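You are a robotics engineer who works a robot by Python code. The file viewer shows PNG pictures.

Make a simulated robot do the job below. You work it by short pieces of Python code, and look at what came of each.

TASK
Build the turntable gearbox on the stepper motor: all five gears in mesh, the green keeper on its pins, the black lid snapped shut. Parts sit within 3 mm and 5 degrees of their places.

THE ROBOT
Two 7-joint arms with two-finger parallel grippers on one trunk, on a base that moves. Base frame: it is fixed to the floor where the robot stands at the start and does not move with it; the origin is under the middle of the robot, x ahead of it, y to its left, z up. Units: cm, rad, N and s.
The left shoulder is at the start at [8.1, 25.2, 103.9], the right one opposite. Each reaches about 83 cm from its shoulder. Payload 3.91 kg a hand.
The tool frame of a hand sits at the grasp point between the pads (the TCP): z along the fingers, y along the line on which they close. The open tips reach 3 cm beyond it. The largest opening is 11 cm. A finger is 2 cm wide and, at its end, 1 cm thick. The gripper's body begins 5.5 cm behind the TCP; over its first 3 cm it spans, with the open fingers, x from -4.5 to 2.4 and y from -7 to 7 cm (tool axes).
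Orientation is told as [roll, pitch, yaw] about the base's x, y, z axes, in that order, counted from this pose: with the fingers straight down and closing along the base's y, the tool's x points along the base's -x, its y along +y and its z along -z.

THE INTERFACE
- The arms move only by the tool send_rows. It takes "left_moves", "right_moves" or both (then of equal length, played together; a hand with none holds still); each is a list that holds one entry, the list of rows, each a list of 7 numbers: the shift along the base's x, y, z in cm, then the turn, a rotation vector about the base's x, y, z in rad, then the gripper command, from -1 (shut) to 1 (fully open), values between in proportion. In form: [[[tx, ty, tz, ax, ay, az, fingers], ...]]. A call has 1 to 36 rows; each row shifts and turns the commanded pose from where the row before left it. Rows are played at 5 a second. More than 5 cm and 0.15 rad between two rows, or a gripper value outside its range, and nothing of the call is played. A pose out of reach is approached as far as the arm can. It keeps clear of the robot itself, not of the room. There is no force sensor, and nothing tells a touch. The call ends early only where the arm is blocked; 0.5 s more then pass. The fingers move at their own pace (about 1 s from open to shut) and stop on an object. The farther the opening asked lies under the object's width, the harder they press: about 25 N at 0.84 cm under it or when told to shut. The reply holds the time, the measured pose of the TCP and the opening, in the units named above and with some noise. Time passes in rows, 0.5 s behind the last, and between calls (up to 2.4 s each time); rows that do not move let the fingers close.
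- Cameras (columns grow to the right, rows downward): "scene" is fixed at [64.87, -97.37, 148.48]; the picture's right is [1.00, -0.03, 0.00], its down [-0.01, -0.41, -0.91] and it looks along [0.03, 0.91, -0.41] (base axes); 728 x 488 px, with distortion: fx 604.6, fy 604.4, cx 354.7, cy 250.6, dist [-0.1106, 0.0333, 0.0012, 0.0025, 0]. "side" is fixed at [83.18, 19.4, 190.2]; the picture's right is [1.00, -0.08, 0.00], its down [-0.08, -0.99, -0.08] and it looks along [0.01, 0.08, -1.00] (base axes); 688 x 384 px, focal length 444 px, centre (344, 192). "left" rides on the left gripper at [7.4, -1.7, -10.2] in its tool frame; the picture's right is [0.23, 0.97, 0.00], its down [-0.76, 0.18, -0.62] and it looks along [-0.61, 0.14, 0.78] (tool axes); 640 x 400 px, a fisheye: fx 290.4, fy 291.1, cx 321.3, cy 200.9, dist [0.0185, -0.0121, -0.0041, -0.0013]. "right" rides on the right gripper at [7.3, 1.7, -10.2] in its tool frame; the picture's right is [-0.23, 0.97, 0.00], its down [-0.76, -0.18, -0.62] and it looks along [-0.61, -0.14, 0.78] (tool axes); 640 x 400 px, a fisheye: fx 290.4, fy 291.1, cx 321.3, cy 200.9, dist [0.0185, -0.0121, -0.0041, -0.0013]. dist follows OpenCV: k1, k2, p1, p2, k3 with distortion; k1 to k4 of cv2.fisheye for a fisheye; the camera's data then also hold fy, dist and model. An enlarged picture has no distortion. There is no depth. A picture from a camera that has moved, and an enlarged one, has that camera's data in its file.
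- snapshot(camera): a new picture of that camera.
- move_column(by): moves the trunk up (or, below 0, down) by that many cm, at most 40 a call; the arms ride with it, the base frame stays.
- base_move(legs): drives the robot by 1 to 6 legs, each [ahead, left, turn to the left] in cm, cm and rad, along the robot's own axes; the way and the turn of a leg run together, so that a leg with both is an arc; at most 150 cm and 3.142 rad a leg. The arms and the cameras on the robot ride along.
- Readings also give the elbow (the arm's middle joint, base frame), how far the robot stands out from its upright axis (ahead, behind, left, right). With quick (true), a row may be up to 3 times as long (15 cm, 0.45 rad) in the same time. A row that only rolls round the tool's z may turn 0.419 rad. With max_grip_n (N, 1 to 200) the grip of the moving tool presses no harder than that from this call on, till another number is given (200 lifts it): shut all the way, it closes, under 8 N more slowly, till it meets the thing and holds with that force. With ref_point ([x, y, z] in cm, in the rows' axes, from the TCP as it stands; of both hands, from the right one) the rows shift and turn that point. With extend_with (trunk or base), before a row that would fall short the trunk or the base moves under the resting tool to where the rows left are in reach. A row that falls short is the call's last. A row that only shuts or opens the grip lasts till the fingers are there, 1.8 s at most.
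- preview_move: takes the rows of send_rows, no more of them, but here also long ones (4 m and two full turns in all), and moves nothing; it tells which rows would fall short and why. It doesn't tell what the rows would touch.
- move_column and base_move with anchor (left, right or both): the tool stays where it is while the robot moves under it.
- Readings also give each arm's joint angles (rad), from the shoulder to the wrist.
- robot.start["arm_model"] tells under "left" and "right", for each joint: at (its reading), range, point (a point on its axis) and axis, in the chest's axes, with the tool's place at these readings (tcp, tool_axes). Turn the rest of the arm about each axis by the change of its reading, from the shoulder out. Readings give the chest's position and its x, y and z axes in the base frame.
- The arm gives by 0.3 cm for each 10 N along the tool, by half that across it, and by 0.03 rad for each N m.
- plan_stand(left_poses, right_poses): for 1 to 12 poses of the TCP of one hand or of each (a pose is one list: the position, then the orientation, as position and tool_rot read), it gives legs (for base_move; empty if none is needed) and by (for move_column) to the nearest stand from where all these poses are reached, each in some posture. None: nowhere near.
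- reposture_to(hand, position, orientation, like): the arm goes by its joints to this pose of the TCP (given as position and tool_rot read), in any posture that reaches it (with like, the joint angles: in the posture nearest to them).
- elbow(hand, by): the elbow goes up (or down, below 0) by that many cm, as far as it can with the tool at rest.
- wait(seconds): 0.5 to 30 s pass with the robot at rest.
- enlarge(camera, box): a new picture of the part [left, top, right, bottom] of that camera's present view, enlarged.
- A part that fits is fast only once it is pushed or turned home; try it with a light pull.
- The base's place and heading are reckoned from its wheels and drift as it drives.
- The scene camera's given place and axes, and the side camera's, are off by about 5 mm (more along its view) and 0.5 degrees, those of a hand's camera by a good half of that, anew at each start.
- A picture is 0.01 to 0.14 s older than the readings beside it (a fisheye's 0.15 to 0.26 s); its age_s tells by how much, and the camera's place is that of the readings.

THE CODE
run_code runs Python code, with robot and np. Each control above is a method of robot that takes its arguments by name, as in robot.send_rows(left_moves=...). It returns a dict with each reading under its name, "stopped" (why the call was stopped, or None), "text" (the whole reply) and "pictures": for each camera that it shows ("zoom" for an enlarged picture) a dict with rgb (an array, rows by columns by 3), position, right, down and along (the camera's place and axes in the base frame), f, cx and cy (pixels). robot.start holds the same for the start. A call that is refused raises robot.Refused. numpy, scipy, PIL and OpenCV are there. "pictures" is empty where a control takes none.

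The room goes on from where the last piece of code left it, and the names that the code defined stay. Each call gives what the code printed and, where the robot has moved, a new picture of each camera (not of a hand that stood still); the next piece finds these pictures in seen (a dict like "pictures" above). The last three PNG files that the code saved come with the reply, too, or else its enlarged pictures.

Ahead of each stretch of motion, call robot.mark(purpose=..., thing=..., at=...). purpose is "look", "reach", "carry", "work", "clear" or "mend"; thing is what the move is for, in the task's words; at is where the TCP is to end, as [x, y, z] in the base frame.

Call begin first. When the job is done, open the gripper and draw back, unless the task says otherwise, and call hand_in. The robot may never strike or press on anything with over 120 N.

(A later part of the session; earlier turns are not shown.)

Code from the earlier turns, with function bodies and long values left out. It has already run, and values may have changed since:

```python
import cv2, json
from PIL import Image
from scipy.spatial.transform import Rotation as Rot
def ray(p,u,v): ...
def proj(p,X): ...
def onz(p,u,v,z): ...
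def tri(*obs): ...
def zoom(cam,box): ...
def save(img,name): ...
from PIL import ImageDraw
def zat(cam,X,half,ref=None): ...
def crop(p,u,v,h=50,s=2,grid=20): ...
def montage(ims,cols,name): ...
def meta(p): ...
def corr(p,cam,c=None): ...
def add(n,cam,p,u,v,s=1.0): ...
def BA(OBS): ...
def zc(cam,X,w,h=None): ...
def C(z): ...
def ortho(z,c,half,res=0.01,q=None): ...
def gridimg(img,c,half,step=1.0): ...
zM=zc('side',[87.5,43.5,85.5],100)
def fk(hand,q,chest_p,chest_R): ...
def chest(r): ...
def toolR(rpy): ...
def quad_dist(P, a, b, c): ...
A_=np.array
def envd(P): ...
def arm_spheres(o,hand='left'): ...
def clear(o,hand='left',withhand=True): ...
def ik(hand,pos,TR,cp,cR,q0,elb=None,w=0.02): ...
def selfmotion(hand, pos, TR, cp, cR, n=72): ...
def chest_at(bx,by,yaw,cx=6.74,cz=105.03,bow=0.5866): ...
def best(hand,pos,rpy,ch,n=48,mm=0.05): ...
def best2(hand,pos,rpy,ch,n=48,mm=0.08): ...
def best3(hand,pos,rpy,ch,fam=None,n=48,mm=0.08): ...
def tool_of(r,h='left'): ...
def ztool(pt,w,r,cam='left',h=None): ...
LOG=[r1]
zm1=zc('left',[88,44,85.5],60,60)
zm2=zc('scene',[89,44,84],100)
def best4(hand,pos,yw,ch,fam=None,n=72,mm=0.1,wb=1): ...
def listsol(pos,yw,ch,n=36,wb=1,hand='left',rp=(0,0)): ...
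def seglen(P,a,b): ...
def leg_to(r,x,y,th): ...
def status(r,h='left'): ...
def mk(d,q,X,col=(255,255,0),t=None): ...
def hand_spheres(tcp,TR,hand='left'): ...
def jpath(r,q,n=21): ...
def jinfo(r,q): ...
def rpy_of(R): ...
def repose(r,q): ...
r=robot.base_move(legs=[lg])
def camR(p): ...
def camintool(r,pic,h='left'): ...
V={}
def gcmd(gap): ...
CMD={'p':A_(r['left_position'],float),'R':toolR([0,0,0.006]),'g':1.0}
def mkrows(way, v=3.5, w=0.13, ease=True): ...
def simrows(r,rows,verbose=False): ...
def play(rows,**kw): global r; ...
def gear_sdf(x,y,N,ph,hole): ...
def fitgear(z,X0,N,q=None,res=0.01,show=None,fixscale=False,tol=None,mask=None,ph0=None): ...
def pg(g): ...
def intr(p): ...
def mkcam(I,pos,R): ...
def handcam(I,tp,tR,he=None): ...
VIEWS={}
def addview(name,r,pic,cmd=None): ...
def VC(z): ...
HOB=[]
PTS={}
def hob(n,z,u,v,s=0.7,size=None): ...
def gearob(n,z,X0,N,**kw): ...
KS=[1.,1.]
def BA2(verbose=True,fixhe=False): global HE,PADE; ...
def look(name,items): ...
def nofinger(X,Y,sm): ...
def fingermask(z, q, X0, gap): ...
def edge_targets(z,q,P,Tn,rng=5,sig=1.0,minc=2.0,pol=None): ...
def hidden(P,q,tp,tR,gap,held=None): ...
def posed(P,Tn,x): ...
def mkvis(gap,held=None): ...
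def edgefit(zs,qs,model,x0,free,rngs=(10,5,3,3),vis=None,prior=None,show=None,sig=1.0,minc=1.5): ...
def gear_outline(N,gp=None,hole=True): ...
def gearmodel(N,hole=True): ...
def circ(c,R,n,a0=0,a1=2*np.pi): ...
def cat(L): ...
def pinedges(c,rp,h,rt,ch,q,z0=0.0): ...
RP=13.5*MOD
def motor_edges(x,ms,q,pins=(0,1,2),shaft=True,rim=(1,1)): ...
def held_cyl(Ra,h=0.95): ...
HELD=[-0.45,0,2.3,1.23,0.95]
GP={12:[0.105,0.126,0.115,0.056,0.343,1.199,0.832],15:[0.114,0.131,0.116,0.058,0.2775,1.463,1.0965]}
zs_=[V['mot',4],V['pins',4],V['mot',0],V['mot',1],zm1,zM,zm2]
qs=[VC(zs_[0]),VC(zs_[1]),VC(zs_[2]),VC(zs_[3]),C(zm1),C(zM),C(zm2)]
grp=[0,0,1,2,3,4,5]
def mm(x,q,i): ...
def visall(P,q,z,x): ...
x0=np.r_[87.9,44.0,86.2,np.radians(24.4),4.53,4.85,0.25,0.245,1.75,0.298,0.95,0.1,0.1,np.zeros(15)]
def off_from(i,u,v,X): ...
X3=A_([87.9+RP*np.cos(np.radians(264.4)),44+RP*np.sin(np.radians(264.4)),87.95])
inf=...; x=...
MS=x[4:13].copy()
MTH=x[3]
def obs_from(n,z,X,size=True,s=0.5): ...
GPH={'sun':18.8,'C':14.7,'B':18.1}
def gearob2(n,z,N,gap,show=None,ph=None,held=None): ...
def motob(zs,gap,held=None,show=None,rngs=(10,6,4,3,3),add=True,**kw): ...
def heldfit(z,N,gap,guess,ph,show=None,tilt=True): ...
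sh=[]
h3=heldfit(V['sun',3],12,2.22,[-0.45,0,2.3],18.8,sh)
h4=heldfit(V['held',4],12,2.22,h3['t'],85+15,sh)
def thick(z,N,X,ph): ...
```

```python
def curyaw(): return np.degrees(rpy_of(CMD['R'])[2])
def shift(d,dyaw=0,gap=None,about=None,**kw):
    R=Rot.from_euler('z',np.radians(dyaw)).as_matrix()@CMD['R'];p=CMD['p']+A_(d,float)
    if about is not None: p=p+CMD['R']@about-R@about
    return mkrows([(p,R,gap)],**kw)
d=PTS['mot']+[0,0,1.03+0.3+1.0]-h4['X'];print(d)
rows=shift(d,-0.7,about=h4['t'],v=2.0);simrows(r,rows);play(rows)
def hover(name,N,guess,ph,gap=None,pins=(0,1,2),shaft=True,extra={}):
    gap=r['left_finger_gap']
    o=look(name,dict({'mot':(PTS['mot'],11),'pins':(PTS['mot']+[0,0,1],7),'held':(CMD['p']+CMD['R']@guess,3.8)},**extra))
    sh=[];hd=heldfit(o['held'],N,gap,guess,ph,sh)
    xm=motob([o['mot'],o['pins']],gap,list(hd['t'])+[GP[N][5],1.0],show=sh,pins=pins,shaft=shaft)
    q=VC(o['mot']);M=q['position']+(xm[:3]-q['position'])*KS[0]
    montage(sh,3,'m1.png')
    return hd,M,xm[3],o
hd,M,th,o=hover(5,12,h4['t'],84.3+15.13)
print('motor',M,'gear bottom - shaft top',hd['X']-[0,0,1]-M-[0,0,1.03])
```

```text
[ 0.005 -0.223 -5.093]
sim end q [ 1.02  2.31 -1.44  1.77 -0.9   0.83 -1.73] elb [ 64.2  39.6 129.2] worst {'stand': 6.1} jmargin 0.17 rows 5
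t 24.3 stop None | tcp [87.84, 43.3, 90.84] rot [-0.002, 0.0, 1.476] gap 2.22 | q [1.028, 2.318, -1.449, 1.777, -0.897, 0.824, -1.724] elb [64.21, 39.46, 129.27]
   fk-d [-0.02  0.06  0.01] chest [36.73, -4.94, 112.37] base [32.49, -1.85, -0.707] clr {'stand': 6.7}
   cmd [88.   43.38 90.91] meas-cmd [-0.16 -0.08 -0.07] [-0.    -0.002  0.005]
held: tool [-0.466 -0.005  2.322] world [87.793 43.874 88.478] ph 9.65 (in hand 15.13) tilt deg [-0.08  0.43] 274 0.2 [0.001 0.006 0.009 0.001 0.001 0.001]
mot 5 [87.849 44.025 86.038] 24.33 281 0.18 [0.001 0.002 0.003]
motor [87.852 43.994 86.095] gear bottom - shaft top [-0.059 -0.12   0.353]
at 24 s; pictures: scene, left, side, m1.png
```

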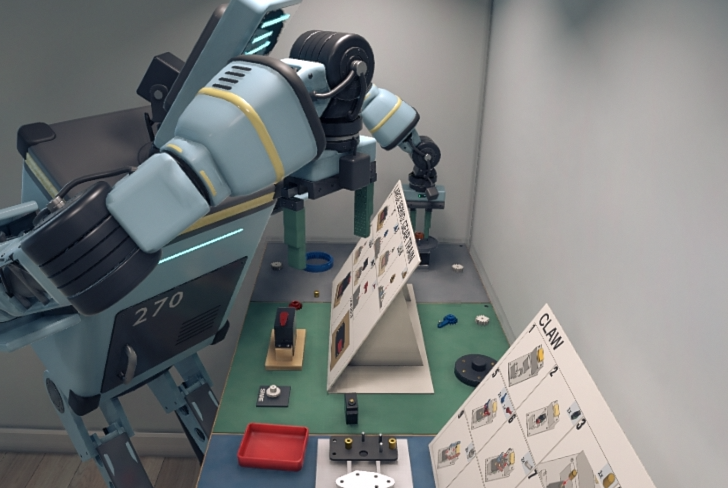

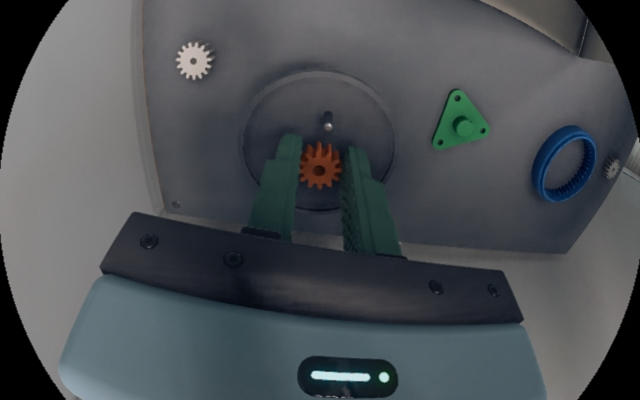

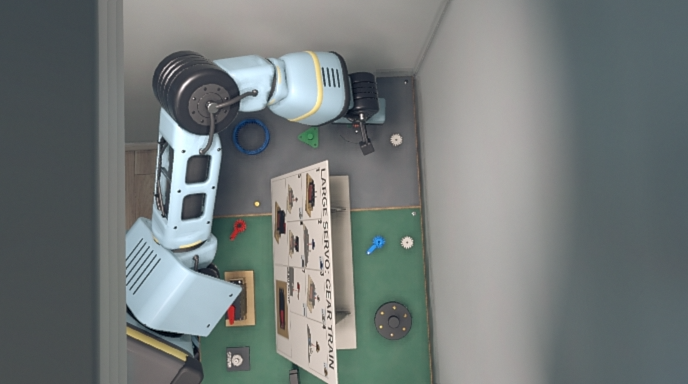

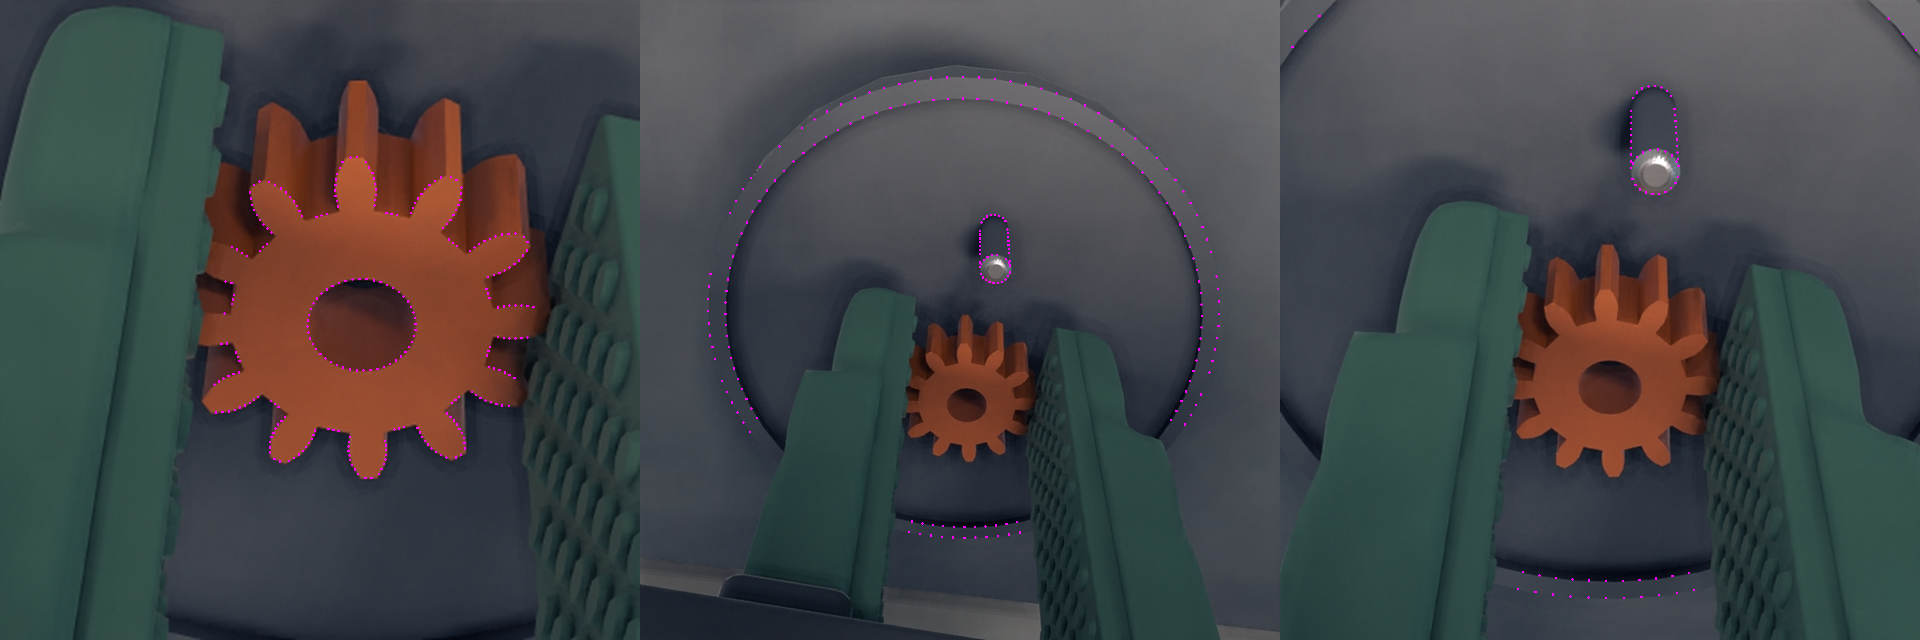

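```python
o=look(5,{'B':(PTS['B'],4.5),'key':([76.3,42.8,80.5],7)})
gearob2('B',o['B'],15,2.22)
# keeper model: three holes and the plate's outline
def keeper_edges(x,ks,outline=True):
    L=[]
    for k in range(3):
        a=x[3]+k*2*np.pi/3;c=A_([RP*np.cos(a-x[3]),RP*np.sin(a-x[3]),0]);L.append(circ(c,ks[0],24))
        if outline:
            a0=k*2*np.pi/3;L.append(circ(c,ks[1],12,a0-np.pi/3,a0+np.pi/3))
            n=A_([np.cos(a0+np.pi/3),np.sin(a0+np.pi/3),0]);t=A_([-n[1],n[0],0]);s=np.linspace(-1.9,1.9,20)
            L.append((n*(RP/2+ks[1])+s[:,None]*t,np.tile(t,(20,1))))
    return posed(*cat(L),x)
KP=A_([0.28,0.68]);sh=[]
for i in(4,5):
    z=V['key',i];q=VC(z)
    if i==4:
        H=[onz(q,u-1280,v,80.3) for u,v in((1560,145),(1742,362),(1423,465))];c=np.mean(H,0);a=np.arctan2(*(H[0]-c)[1::-1]);xk=np.r_[c,a,0,0,KP]
    xk,inf=edgefit([z],[q],lambda x,q,i:keeper_edges(x,x[6:]),xk,[0,1,2,3,6,7],show=sh,rngs=(12,7,4,3));print(xk[:3],np.degrees(xk[3]),xk[6:],inf)
    obs_from('key',z,xk[:3])
KP=xk[6:].copy();KTH=xk[3]
BA2()
zz=[V['mot',4],V['pins',4],V['mot',5],V['pins',5]]
for kw in(dict(rim=(1,0)),dict(rim=(0,1)),dict(rim=(1,1))):
    print(kw);motob(zz[:2],2.22,HELD,add=False,**kw);motob(zz[2:],2.22,HELD,add=False,**kw)
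montage(sh,2,'m1.png')
```

```text
B 5 [97.625 40.362 80.688] 18.19 405 0.12 [0.004 0.002 0.009]
[76.274 42.542 80.446] -62.01819323030118 [0.281 0.7  ] {'n': 168, 'med': np.float64(0.05), 'sg': array([0.006, 0.003, 0.012, 0.   , 0.001, 0.001])}
[76.212 42.696 80.273] -62.308035151604834 [0.281 0.699] {'n': 168, 'med': np.float64(0.1), 'sg': array([0.007, 0.004, 0.011, 0.   , 0.001, 0.001])}
he [-0.011  0.009 -0.335] [ 1.1 -1.  -2.3] sig [0.044 0.022 0.064] [1.5 1.4 1.2] e 0.108 ks [0.997 0.998]
   B [97.637 40.304 80.94 ] [0.04 0.06 0.09]
   C [98.222 14.7   80.943] [0.04 0.03 0.09]
   key [76.298 42.578 80.469] [0.04 0.05 0.1 ]
   mot [87.88  43.941 86.227] [0.04 0.05 0.09]
   rim0 [91.979 45.828 86.172] [0.05 0.1  0.15]
   rim1 [84.23  46.56  86.222] [0.05 0.09 0.14]
   rim2 [87.437 39.489 86.177] [0.04 0.06 0.12]
   sun [96.534  6.3   80.912] [0.05 0.03 0.1 ]
rms 0.60 [(('v', 4), np.float64(-2.0)), (('v', 4), np.float64(-2.2)), (('v', 5), np.float64(2.5)), (('v', 5), np.float64(2.3))]
   view 1 est-cmd [ 0.029  0.03  -0.06 ] [-0.9  1.1  1.2] adj [ 0.02  0.02 -0.06]
   view 2 est-cmd [-0.033 -0.022  0.107] [ 0.9  2.8 -0.8] adj [0.01 0.   0.03]
   view 3 est-cmd [-0.106 -0.029  0.09 ] [-5.1 -0.9 -1.1] adj [-0.   -0.   -0.05]
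   view 4 est-cmd [-0.183  0.103 -0.024] [-0.3 -3.4 -1.5] adj [-0.01  0.02 -0.1 ]
   view 5 est-cmd [-0.237 -0.012  0.019] [-1.2 -3.5  6.2] adj [ 0.03 -0.05  0.13]
{'rim': (1, 0)}
mot 4 [87.877 43.97  86.162] 24.38 411 0.21 [0.001 0.002 0.005]
mot 5 [87.878 43.968 86.177] 24.41 193 0.2 [0.001 0.002 0.004]
{'rim': (0, 1)}
mot 4 [87.877 43.966 86.17 ] 24.38 397 0.2 [0.001 0.002 0.005]
mot 5 [87.879 43.963 86.19 ] 24.39 180 0.21 [0.003 0.002 0.006]
{'rim': (1, 1)}
mot 4 [87.877 43.969 86.164] 24.38 485 0.21 [0.001 0.001 0.004]
mot 5 [87.878 43.967 86.18 ] 24.40 283 0.19 [0.001 0.001 0.003]
at 24 s; pictures: m1.png
```

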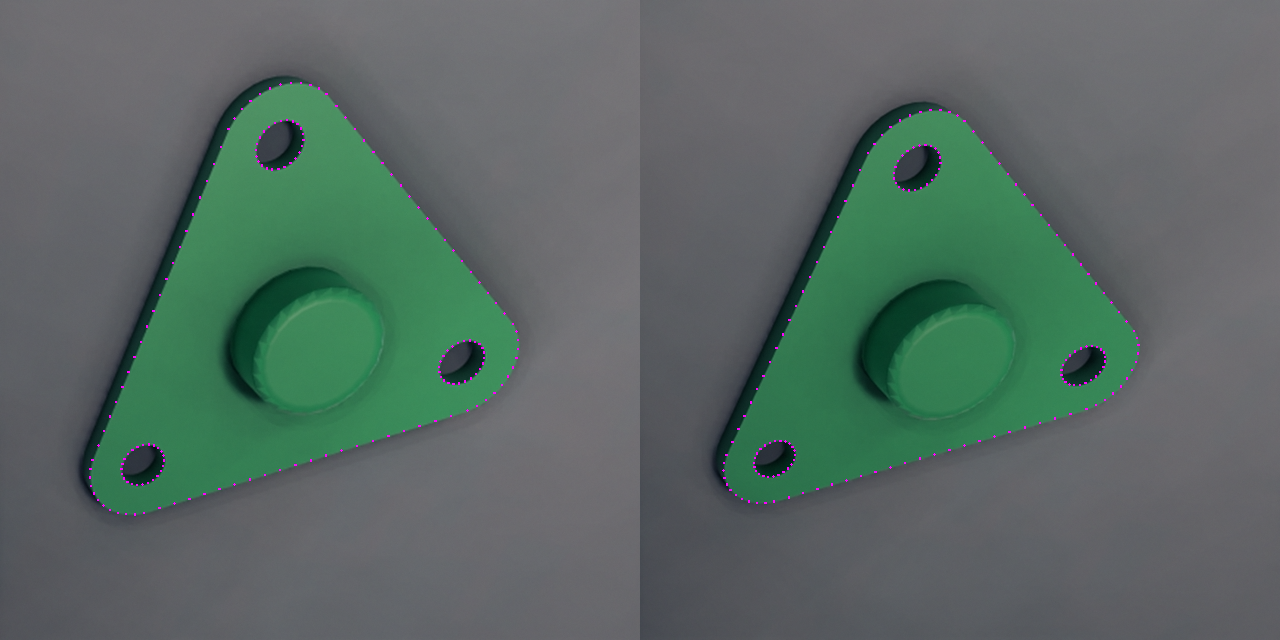

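```python
MTH=np.radians(24.3)
rows=shift([0.06,0.12,-0.2]);play(rows)
hd,M,th,o=hover(6,12,hd['t'],84.3+15.13)
print('motor',M,'gear bottom - shaft top',hd['X']-[0,0,1]-M-[0,0,1.03])
```

```text
t 24.8 stop None | tcp [87.92, 43.6, 90.64] rot [-0.002, 0.0, 1.476] gap 2.22 | q [1.028, 2.311, -1.452, 1.77, -0.897, 0.822, -1.728] elb [64.26, 39.59, 129.0]
   fk-d [ 0.02 -0.13 -0.02] chest [36.74, -4.94, 112.37] base [32.49, -1.85, -0.707] clr {'stand': 6.7}
   cmd [88.06 43.5  90.71] meas-cmd [-0.14  0.1  -0.07] [-0.    -0.002  0.005]
held: tool [-0.464 -0.004  2.316] world [87.906 43.997 88.327] ph 9.68 (in hand 15.12) tilt deg [-0.09  0.38] 278 0.21 [0.001 0.006 0.009 0.001 0.001 0.001]
mot 6 [87.887 44.063 86.077] 24.29 276 0.18 [0.001 0.001 0.003]
motor [87.89  44.039 86.122] gear bottom - shaft top [ 0.016 -0.041  0.175]
at 25 s; pictures: scene, side, m1.png
```

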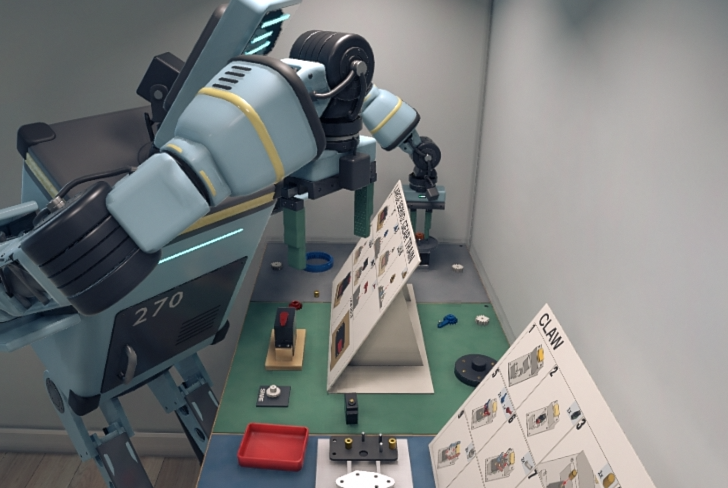

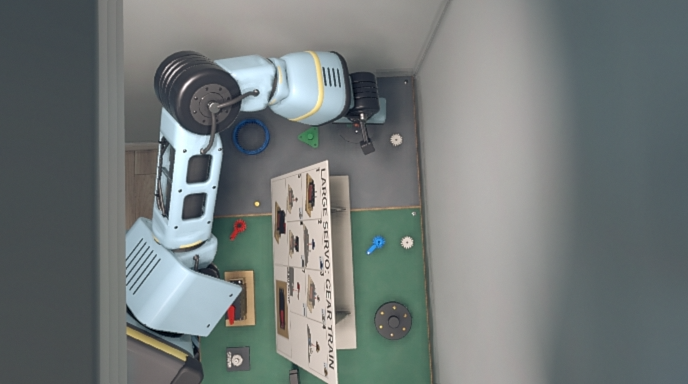

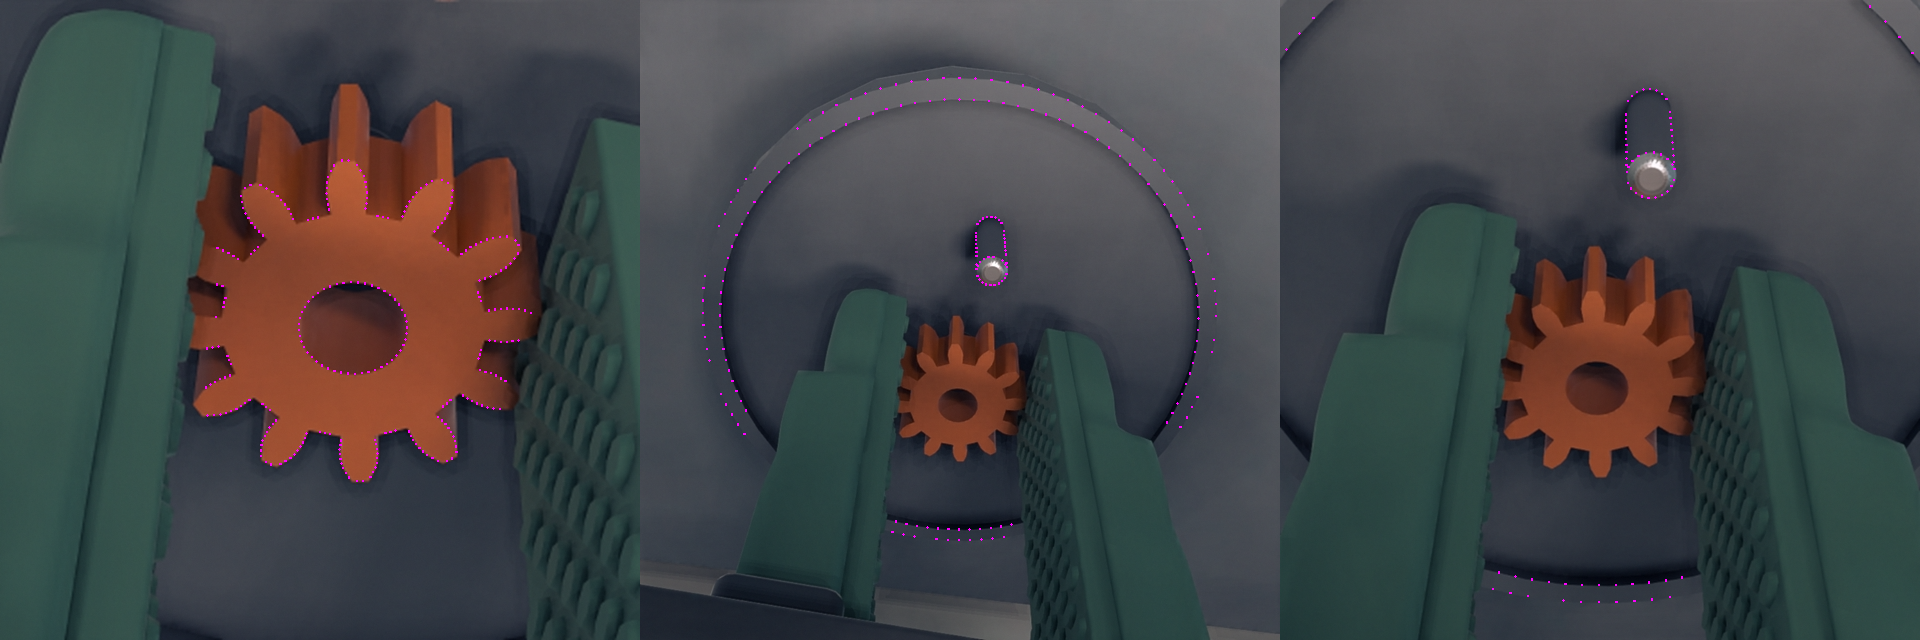

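```python
g=CMD['g']
play([[-0.015,0.04,-0.1,0,0,0,g],[0,0,-0.25,0,0,0,g],[0,0,-0.25,0,0,0,g]])
hd,M,th,o=hover(7,12,hd['t'],84.3+15.13)
print('motor',M,'gear bottom - floor',hd['X']-[0,0,1]-M)
```

```text
t 25.9 stop None | tcp [87.93, 43.38, 90.11] rot [-0.002, 0.002, 1.476] gap 2.22 | q [1.028, 2.3, -1.459, 1.77, -0.901, 0.812, -1.724] elb [64.37, 39.69, 128.93]
   fk-d [-0.01 -0.   -0.05] chest [36.74, -4.93, 112.37] base [32.49, -1.85, -0.707] clr {'stand': 6.4}
   cmd [88.04 43.54 90.11] meas-cmd [-0.11 -0.16  0.  ] [-0.002 -0.002  0.005]
held: tool [-0.462 -0.005  2.308] world [87.861 43.946 87.819] ph 9.60 (in hand 15.08) tilt deg [-0.54  0.4 ] 278 0.2 [0.001 0.006 0.01  0.001 0.001 0.001]
mot 7 [87.836 43.9   86.151] 24.22 278 0.2 [0.001 0.001 0.003]
motor [87.839 43.876 86.193] gear bottom - floor [0.022 0.07  0.626]
at 26 s; pictures: scene, left, side, m1.png
```

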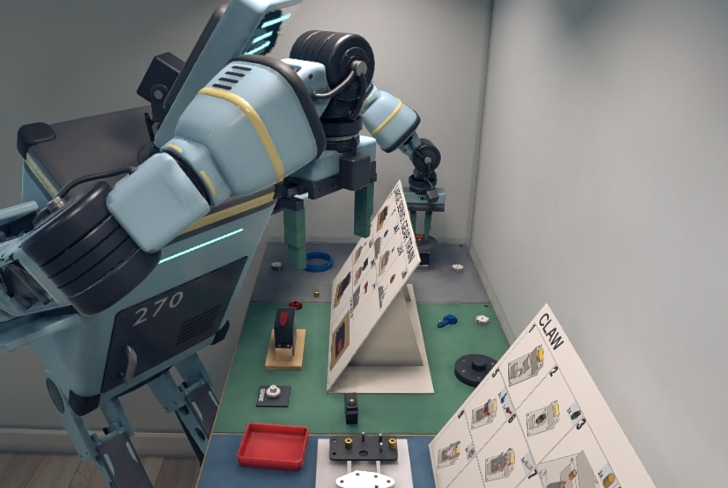

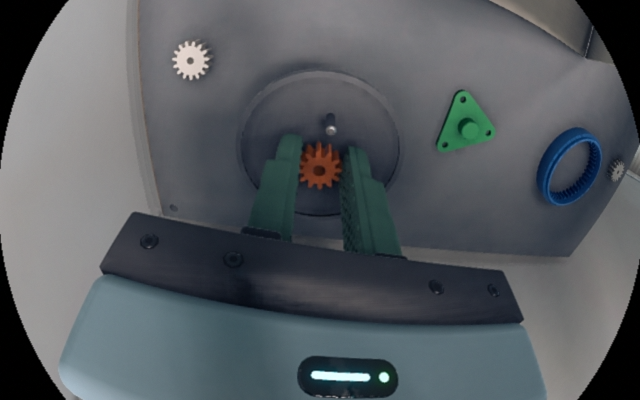

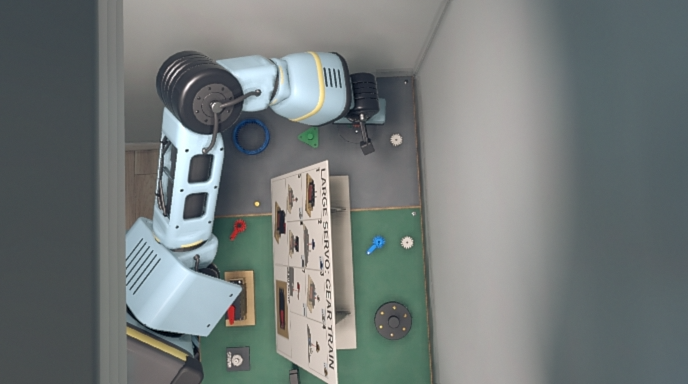

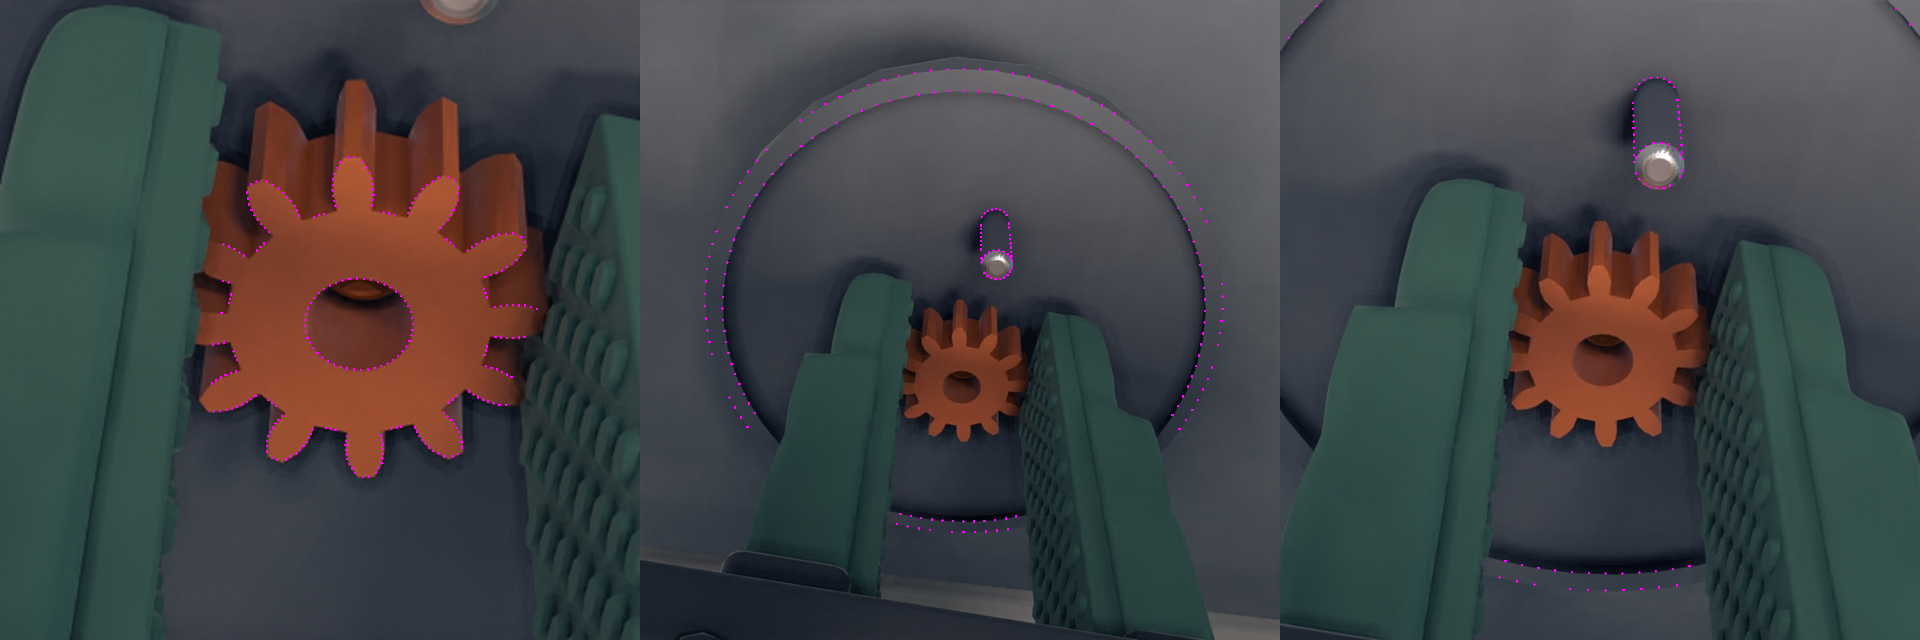

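```python
play([[-0.015,-0.05,-0.2,0,0,0,g],[0,0,-0.3,0,0,0,g],[0,0,-0.22,0,0,0,g]])
hd,M,th,o=hover(8,12,hd['t'],84.3+15.13)
print('motor',M,'gear bottom - floor',hd['X']-[0,0,1]-M)
```

```text
t 26.7 stop None | tcp [87.89, 43.45, 89.41] rot [-0.002, 0.0, 1.476] gap 2.22 | q [1.026, 2.288, -1.47, 1.768, -0.908, 0.794, -1.721] elb [64.79, 39.75, 128.63]
   fk-d [0.01 0.02 0.02] chest [36.71, -4.95, 112.37] base [32.49, -1.85, -0.707] clr {'stand': 6.1}
   cmd [88.03 43.49 89.39] meas-cmd [-0.14 -0.04  0.02] [-0.    -0.002  0.005]
held: tool [-0.462 -0.003  2.308] world [87.835 43.973 87.188] ph 9.59 (in hand 15.08) tilt deg [-0.44  0.35] 278 0.22 [0.001 0.006 0.009 0.001 0.001 0.001]
mot 8 [87.811 43.914 86.067] 24.20 287 0.16 [0.001 0.001 0.003]
motor [87.814 43.89  86.109] gear bottom - floor [0.021 0.083 0.08 ]
at 27 s; pictures: scene, left, side, m1.png
```

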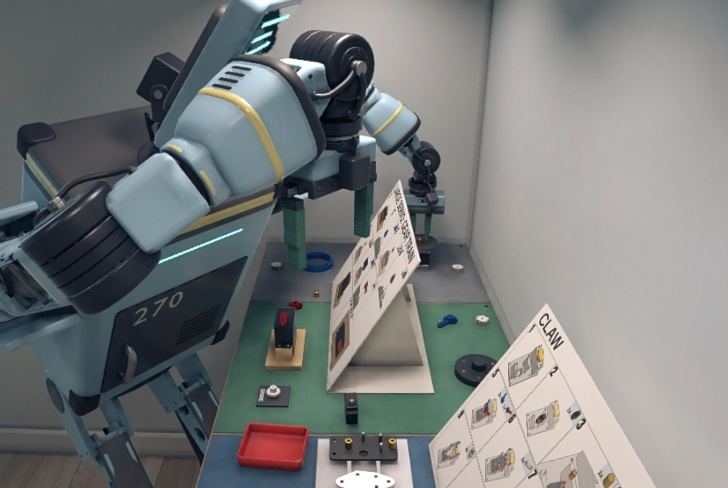

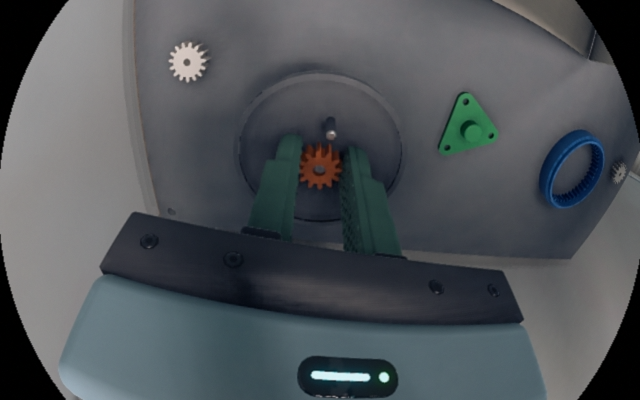

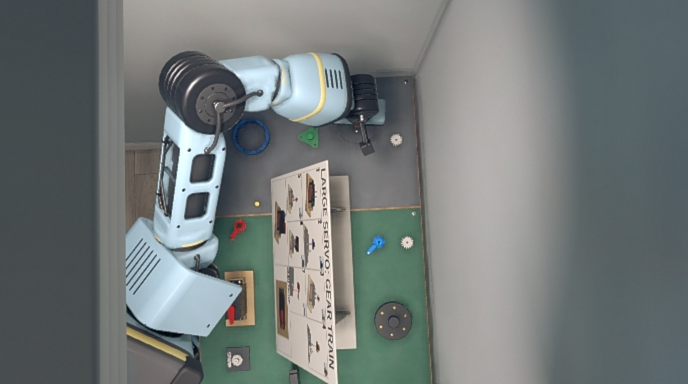

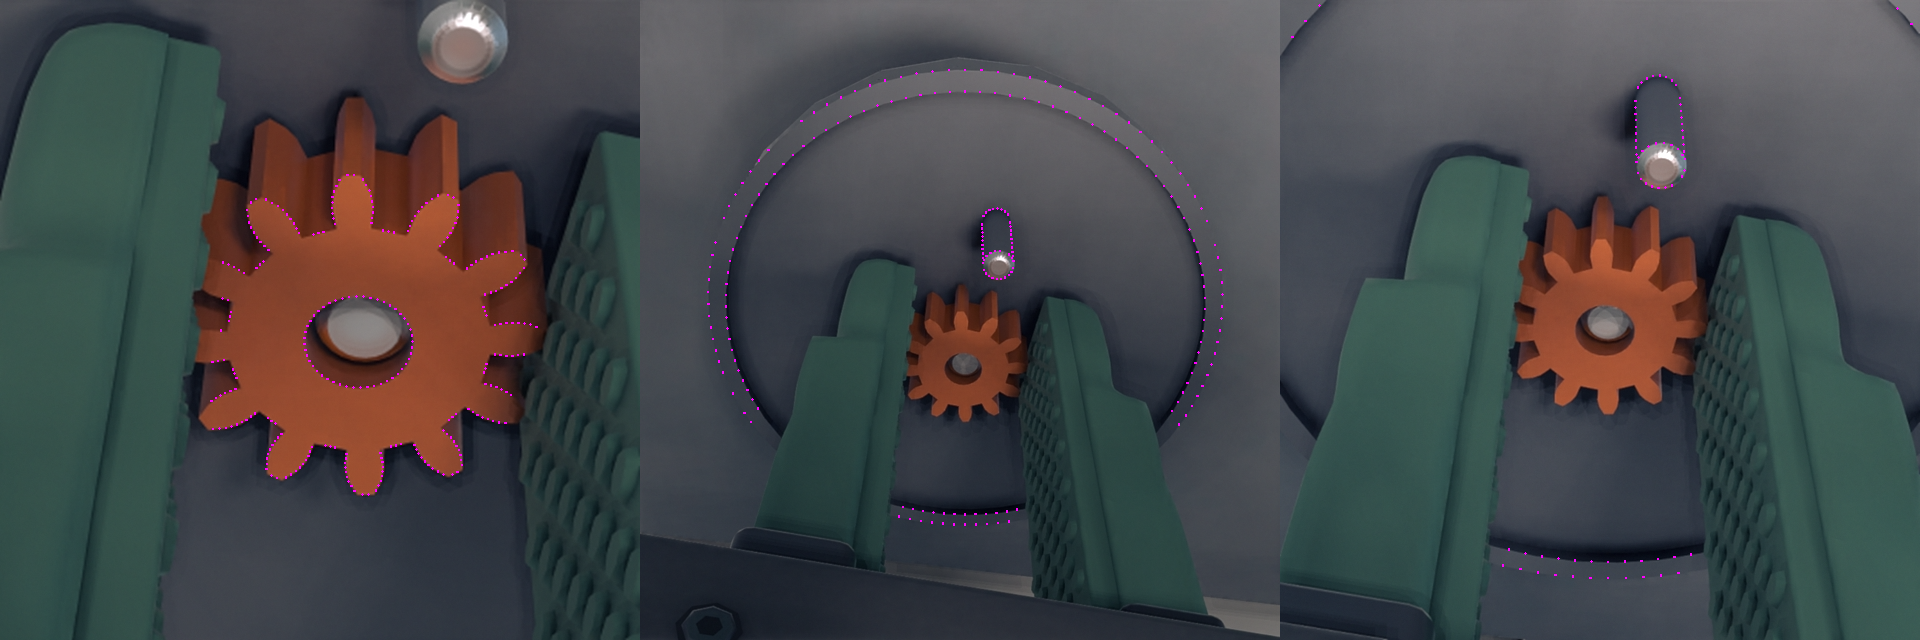

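```python
ims=[]
z=V['pins',4];q=VC(z);xm=motob([V['mot',4],V['pins',4]],2.22,HELD,add=False)
def topfit(z,c,r0,h0,q=None):
    q=q or VC(z)
    xx,inf=edgefit([z],[q],lambda x,q,i:circ(c+[x[2],x[3],x[0]],x[1],30),[h0,r0,0,0],[0,1],rngs=(4,3,2,2),sig=0.8);return xx[:2],inf['med']
print('shaft flat',topfit(z,xm[:3],0.22,1.0))
a=xm[3]+4*np.pi/3;print('pin flat',topfit(z,xm[:3]+RP*A_([np.cos(a),np.sin(a),0]),0.14,1.85))
def vcrop(z,X,half,s,marks=[],q=None):
    q=q or VC(z);u,v=proj(q,X)[0];u0,v0=int(u-half),int(v-half)
    im=Image.fromarray(z['rgb'].astype(np.uint8)).crop((u0,v0,u0+2*half,v0+2*half)).resize((2*half*s,2*half*s),Image.BICUBIC);d=ImageDraw.Draw(im)
    for P,col in marks:
        for uu,vv in proj(q,P): d.ellipse([(uu-u0+.5)*s-1,(vv-v0+.5)*s-1,(uu-u0+.5)*s+1,(vv-v0+.5)*s+1],fill=col)
    return im
def axis_marks(c): return [(c+np.outer(np.arange(0,1.21,0.2),[0,0,1]),(255,0,0)),(circ(c,MS[5],24)[0],(255,255,0)),(circ(c+[0,0,0.93],MS[5],24)[0],(0,255,255))]
ims.append(vcrop(z,xm[:3]+[0,0,.5],70,4,axis_marks(xm[:3])))
x0m=motob([V['mot',0]],11,add=False);ims.append(vcrop(V['mot',0],x0m[:3]+[0,0,.5],35,8,axis_marks(x0m[:3])))
x8=motob([V['mot',8],V['pins',8]],2.22,HELD,add=False);ims.append(vcrop(V['held',8],x8[:3]+[0,0,.9],70,4,axis_marks(x8[:3])))
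montage(ims,3,'m1.png')
zz=zc('scene',[88.5,44,86.5],60);save(zz['rgb'],'m2.png')
```

```text
mot 4 [87.877 43.969 86.164] 24.38 485 0.21 [0.001 0.001 0.004]
shaft flat (array([0.99 , 0.243]), np.float64(0.23))
pin flat (array([1.814, 0.123]), np.float64(0.28))
mot 0 [87.883 43.935 86.232] 24.16 419 0.17 [0.001 0.009 0.011]
mot 8 [87.811 43.914 86.067] 24.20 287 0.16 [0.001 0.001 0.003]
at 27 s; pictures: m1.png, m2.png
```

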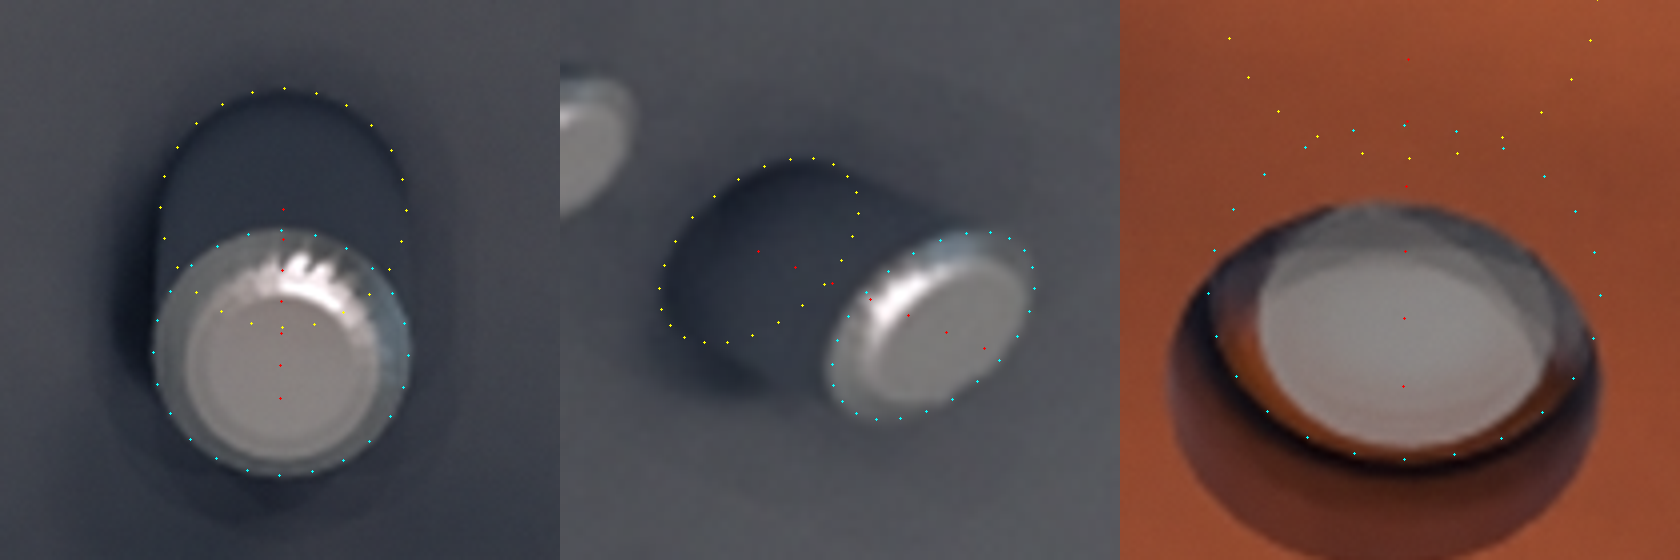

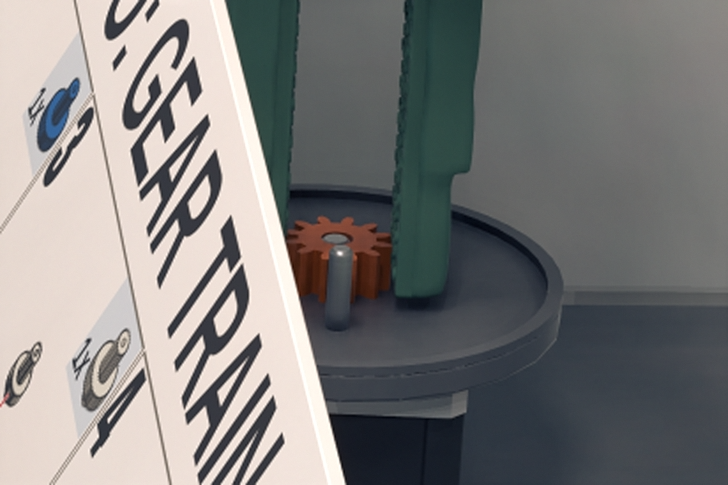

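```python
hd,M,th,o=hover(9,12,hd['t'],84.3+15.13)
print('motor',M,'gear bottom - floor',hd['X']-[0,0,1]-M)
print(meta(o['held']))
im=Image.fromarray(zz['rgb'].astype(np.uint8)).crop((270,190,430,340)).resize((800,750),Image.BICUBIC);im.save('m2.png')
```

```text
held: tool [-0.462 -0.003  2.308] world [87.835 43.973 87.188] ph 9.59 (in hand 15.08) tilt deg [-0.44  0.35] 278 0.21 [0.001 0.006 0.009 0.001 0.001 0.001]
mot 9 [87.811 43.914 86.067] 24.19 285 0.16 [0.001 0.001 0.003]
motor [87.814 43.89  86.108] gear bottom - floor [0.021 0.083 0.08 ]
{'position': array([88.61, 35.91, 99.77]), 'right': array([-0.991, -0.132, -0.004]), 'down': array([-0.106,  0.775,  0.622]), 'along': array([-0.079,  0.617, -0.783]), 'f': 2387.5, 'cx': 375.2, 'cy': 588.2, 'age_s': 0.197, 'cam': 'left', 'view': 9, '_sm1.5': array([[[75.763, 78.046, 84.622],
        [75.465, 77.845, 84.408],
        [75.116, 77.62 , 84.169],
        ...,
        [83.093, 82.783, 88.695],
        [83.212, 82.847, 88.511],
        [83.286, 82.902, 88.407]],

       [[75.987, 78.414, 84.828],
        [75.714, 78.233, 84.645],
        [75.392, 78.021, 84.44 ],
        ...,
        [82.816, 82.658, 88.377],
        [82.956, 82.767, 88.223],
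        [83.05 , 82.858, 88.136]],

       [[76.436, 79.021, 85.22 ],
        [76.199, 78.87 , 85.067],
        [75.905, 78.673, 84.886],
        ...,
        [82.516, 82.53 , 87.985],
        [82.687, 82.696, 87.875],
        [82.81 , 82.828, 87.814]],

       ...,

       [[46.383, 73.374, 68.864],
        [46.397, 73.417, 68.958],
        [46.434, 73.491, 69.065],
        ...,
        [44.232, 67.932, 65.533],
        [43.787, 67.573, 65.139],
        [43.463, 67.357, 64.872]],

       [[46.44 , 73.561, 68.68 ],
        [46.35 , 73.497, 68.749],
        [46.297, 73.44 , 68.861],
        ...,
        [44.372, 68.258, 65.588],
        [43.889, 67.752, 65.104],
        [43.525, 67.432, 64.781]],

       [[46.454, 73.642, 68.495],
        [46.279, 73.505, 68.534],
        [46.163, 73.375, 68.652],
        ...,
        [44.411, 68.346, 65.532],
        [43.902, 67.747, 65.01 ],
        [43.509, 67.359, 64.669]]], shape=(640, 640, 3)), '_sm1': array([[[75.906, 77.99 , 84.717],
        [75.422, 77.614, 84.354],
        [74.672, 77.124, 83.742],
        ...,
        [83.358, 82.883, 88.958],
        [83.499, 82.91 , 88.676],
        [83.577, 82.976, 88.602]],

       [[76.061, 78.385, 84.801],
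        [75.594, 78.043, 84.508],
        [74.941, 77.643, 84.082],
        ...,
        [82.799, 82.616, 88.426],
        [82.968, 82.764, 88.183],
        [83.081, 82.942, 88.091]],

       [[76.498, 79.162, 85.289],
        [76.132, 78.899, 85.052],
        [75.673, 78.657, 84.817],
        ...,
        [82.193, 82.255, 87.737],
        [82.527, 82.607, 87.669],
        [82.71 , 82.91 , 87.595]],

       ...,

       [[46.378, 73.393, 68.925],
        [46.474, 73.476, 69.186],
        [46.632, 73.58 , 69.416],
        ...,
        [44.529, 68.218, 65.853],
        [43.836, 67.73 , 65.257],
        [43.328, 67.514, 64.758]],

       [[46.62 , 73.761, 68.629],
        [46.302, 73.561, 68.735],
        [46.245, 73.505, 68.962],
        ...,
        [44.506, 68.386, 65.694],
        [43.792, 67.635, 64.948],
        [43.243, 67.278, 64.48 ]],

       [[46.775, 73.914, 68.381],
        [46.004, 73.335, 68.154],
        [45.73 , 73.146, 68.289],
        ...,
        [44.683, 68.494, 65.536],
        [43.851, 67.491, 64.743],
        [43.099, 66.91 , 64.323]]], shape=(640, 640, 3))}
at 27 s; pictures: m1.png, m2.png
```

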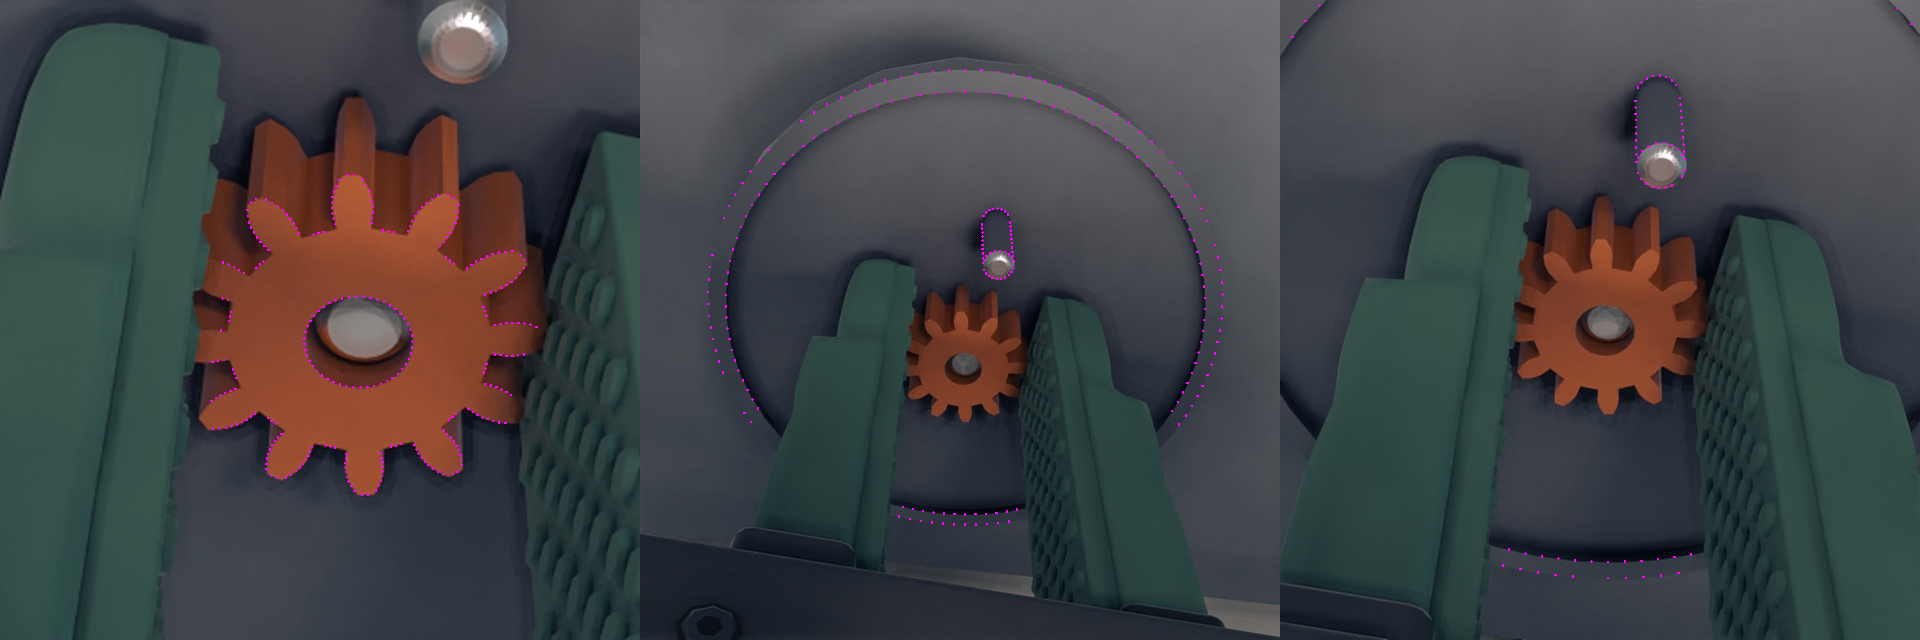

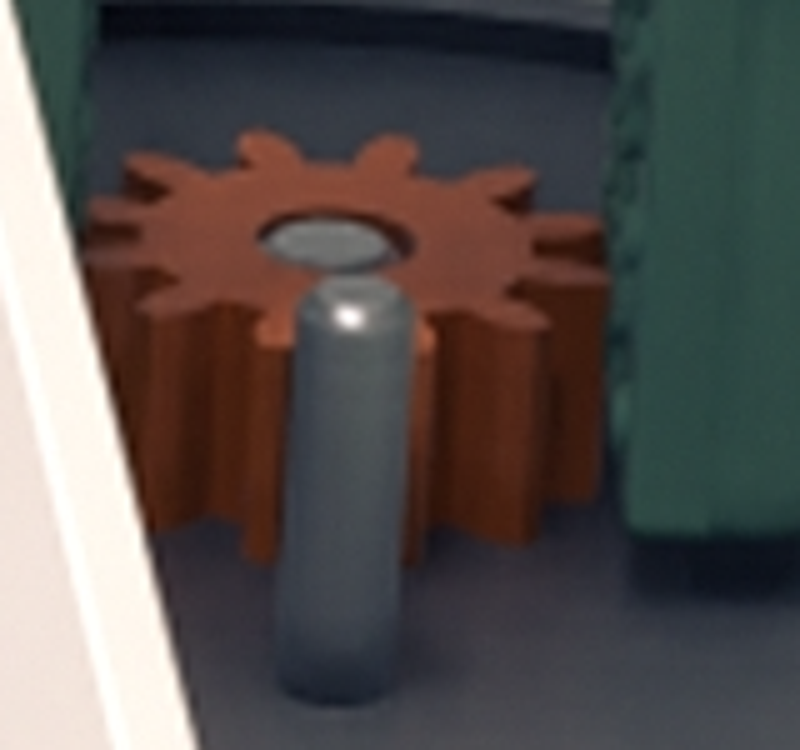

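```python
def meta(p): return {a:b for a,b in p.items() if a!='rgb' and not a.startswith('_')}
print([(i,l['time_s'],list(l['pictures'])) for i,l in enumerate(LOG)])
zw=zoom('left',[60,130,260,330]);zw['view']=8
def stretch(img):
    g_=cv2.GaussianBlur(img.astype(np.float32),(0,0),1.5).mean(2);lo,hi=np.percentile(g_,[25,98]);return Image.fromarray(np.clip((g_-lo)/(hi-lo)*255,0,255).astype(np.uint8)).convert('RGB')
def wallmarks(z,q,im):
    d=ImageDraw.Draw(im)
    for gx,col in((1,(255,0,0)),(2,(255,255,0)),(3,(0,255,255))):
        for zz in range(80,112,3):
            mk(d,q,[103.55+gx,56.4+2,zz],col)
    return im
ims=[wallmarks(zw,VC(zw),stretch(zw['rgb']))]
zq=zoom('scene',[440,100,560,280]);zq['cam']='scene';ims.append(wallmarks(zq,C(zq),stretch(zq['rgb'])))
montage(ims,2,'m1.png')
```

```text
[(0, 1.6, []), (1, 4.2, []), (2, 8.2, []), (3, 10.2, []), (4, 12.6, []), (5, 14.6, []), (6, 16.5, []), (7, 18.6, []), (8, 22.9, []), (9, 24.3, []), (10, 24.8, []), (11, 25.9, []), (12, 26.7, [])]
at 27 s; pictures: m1.png
```

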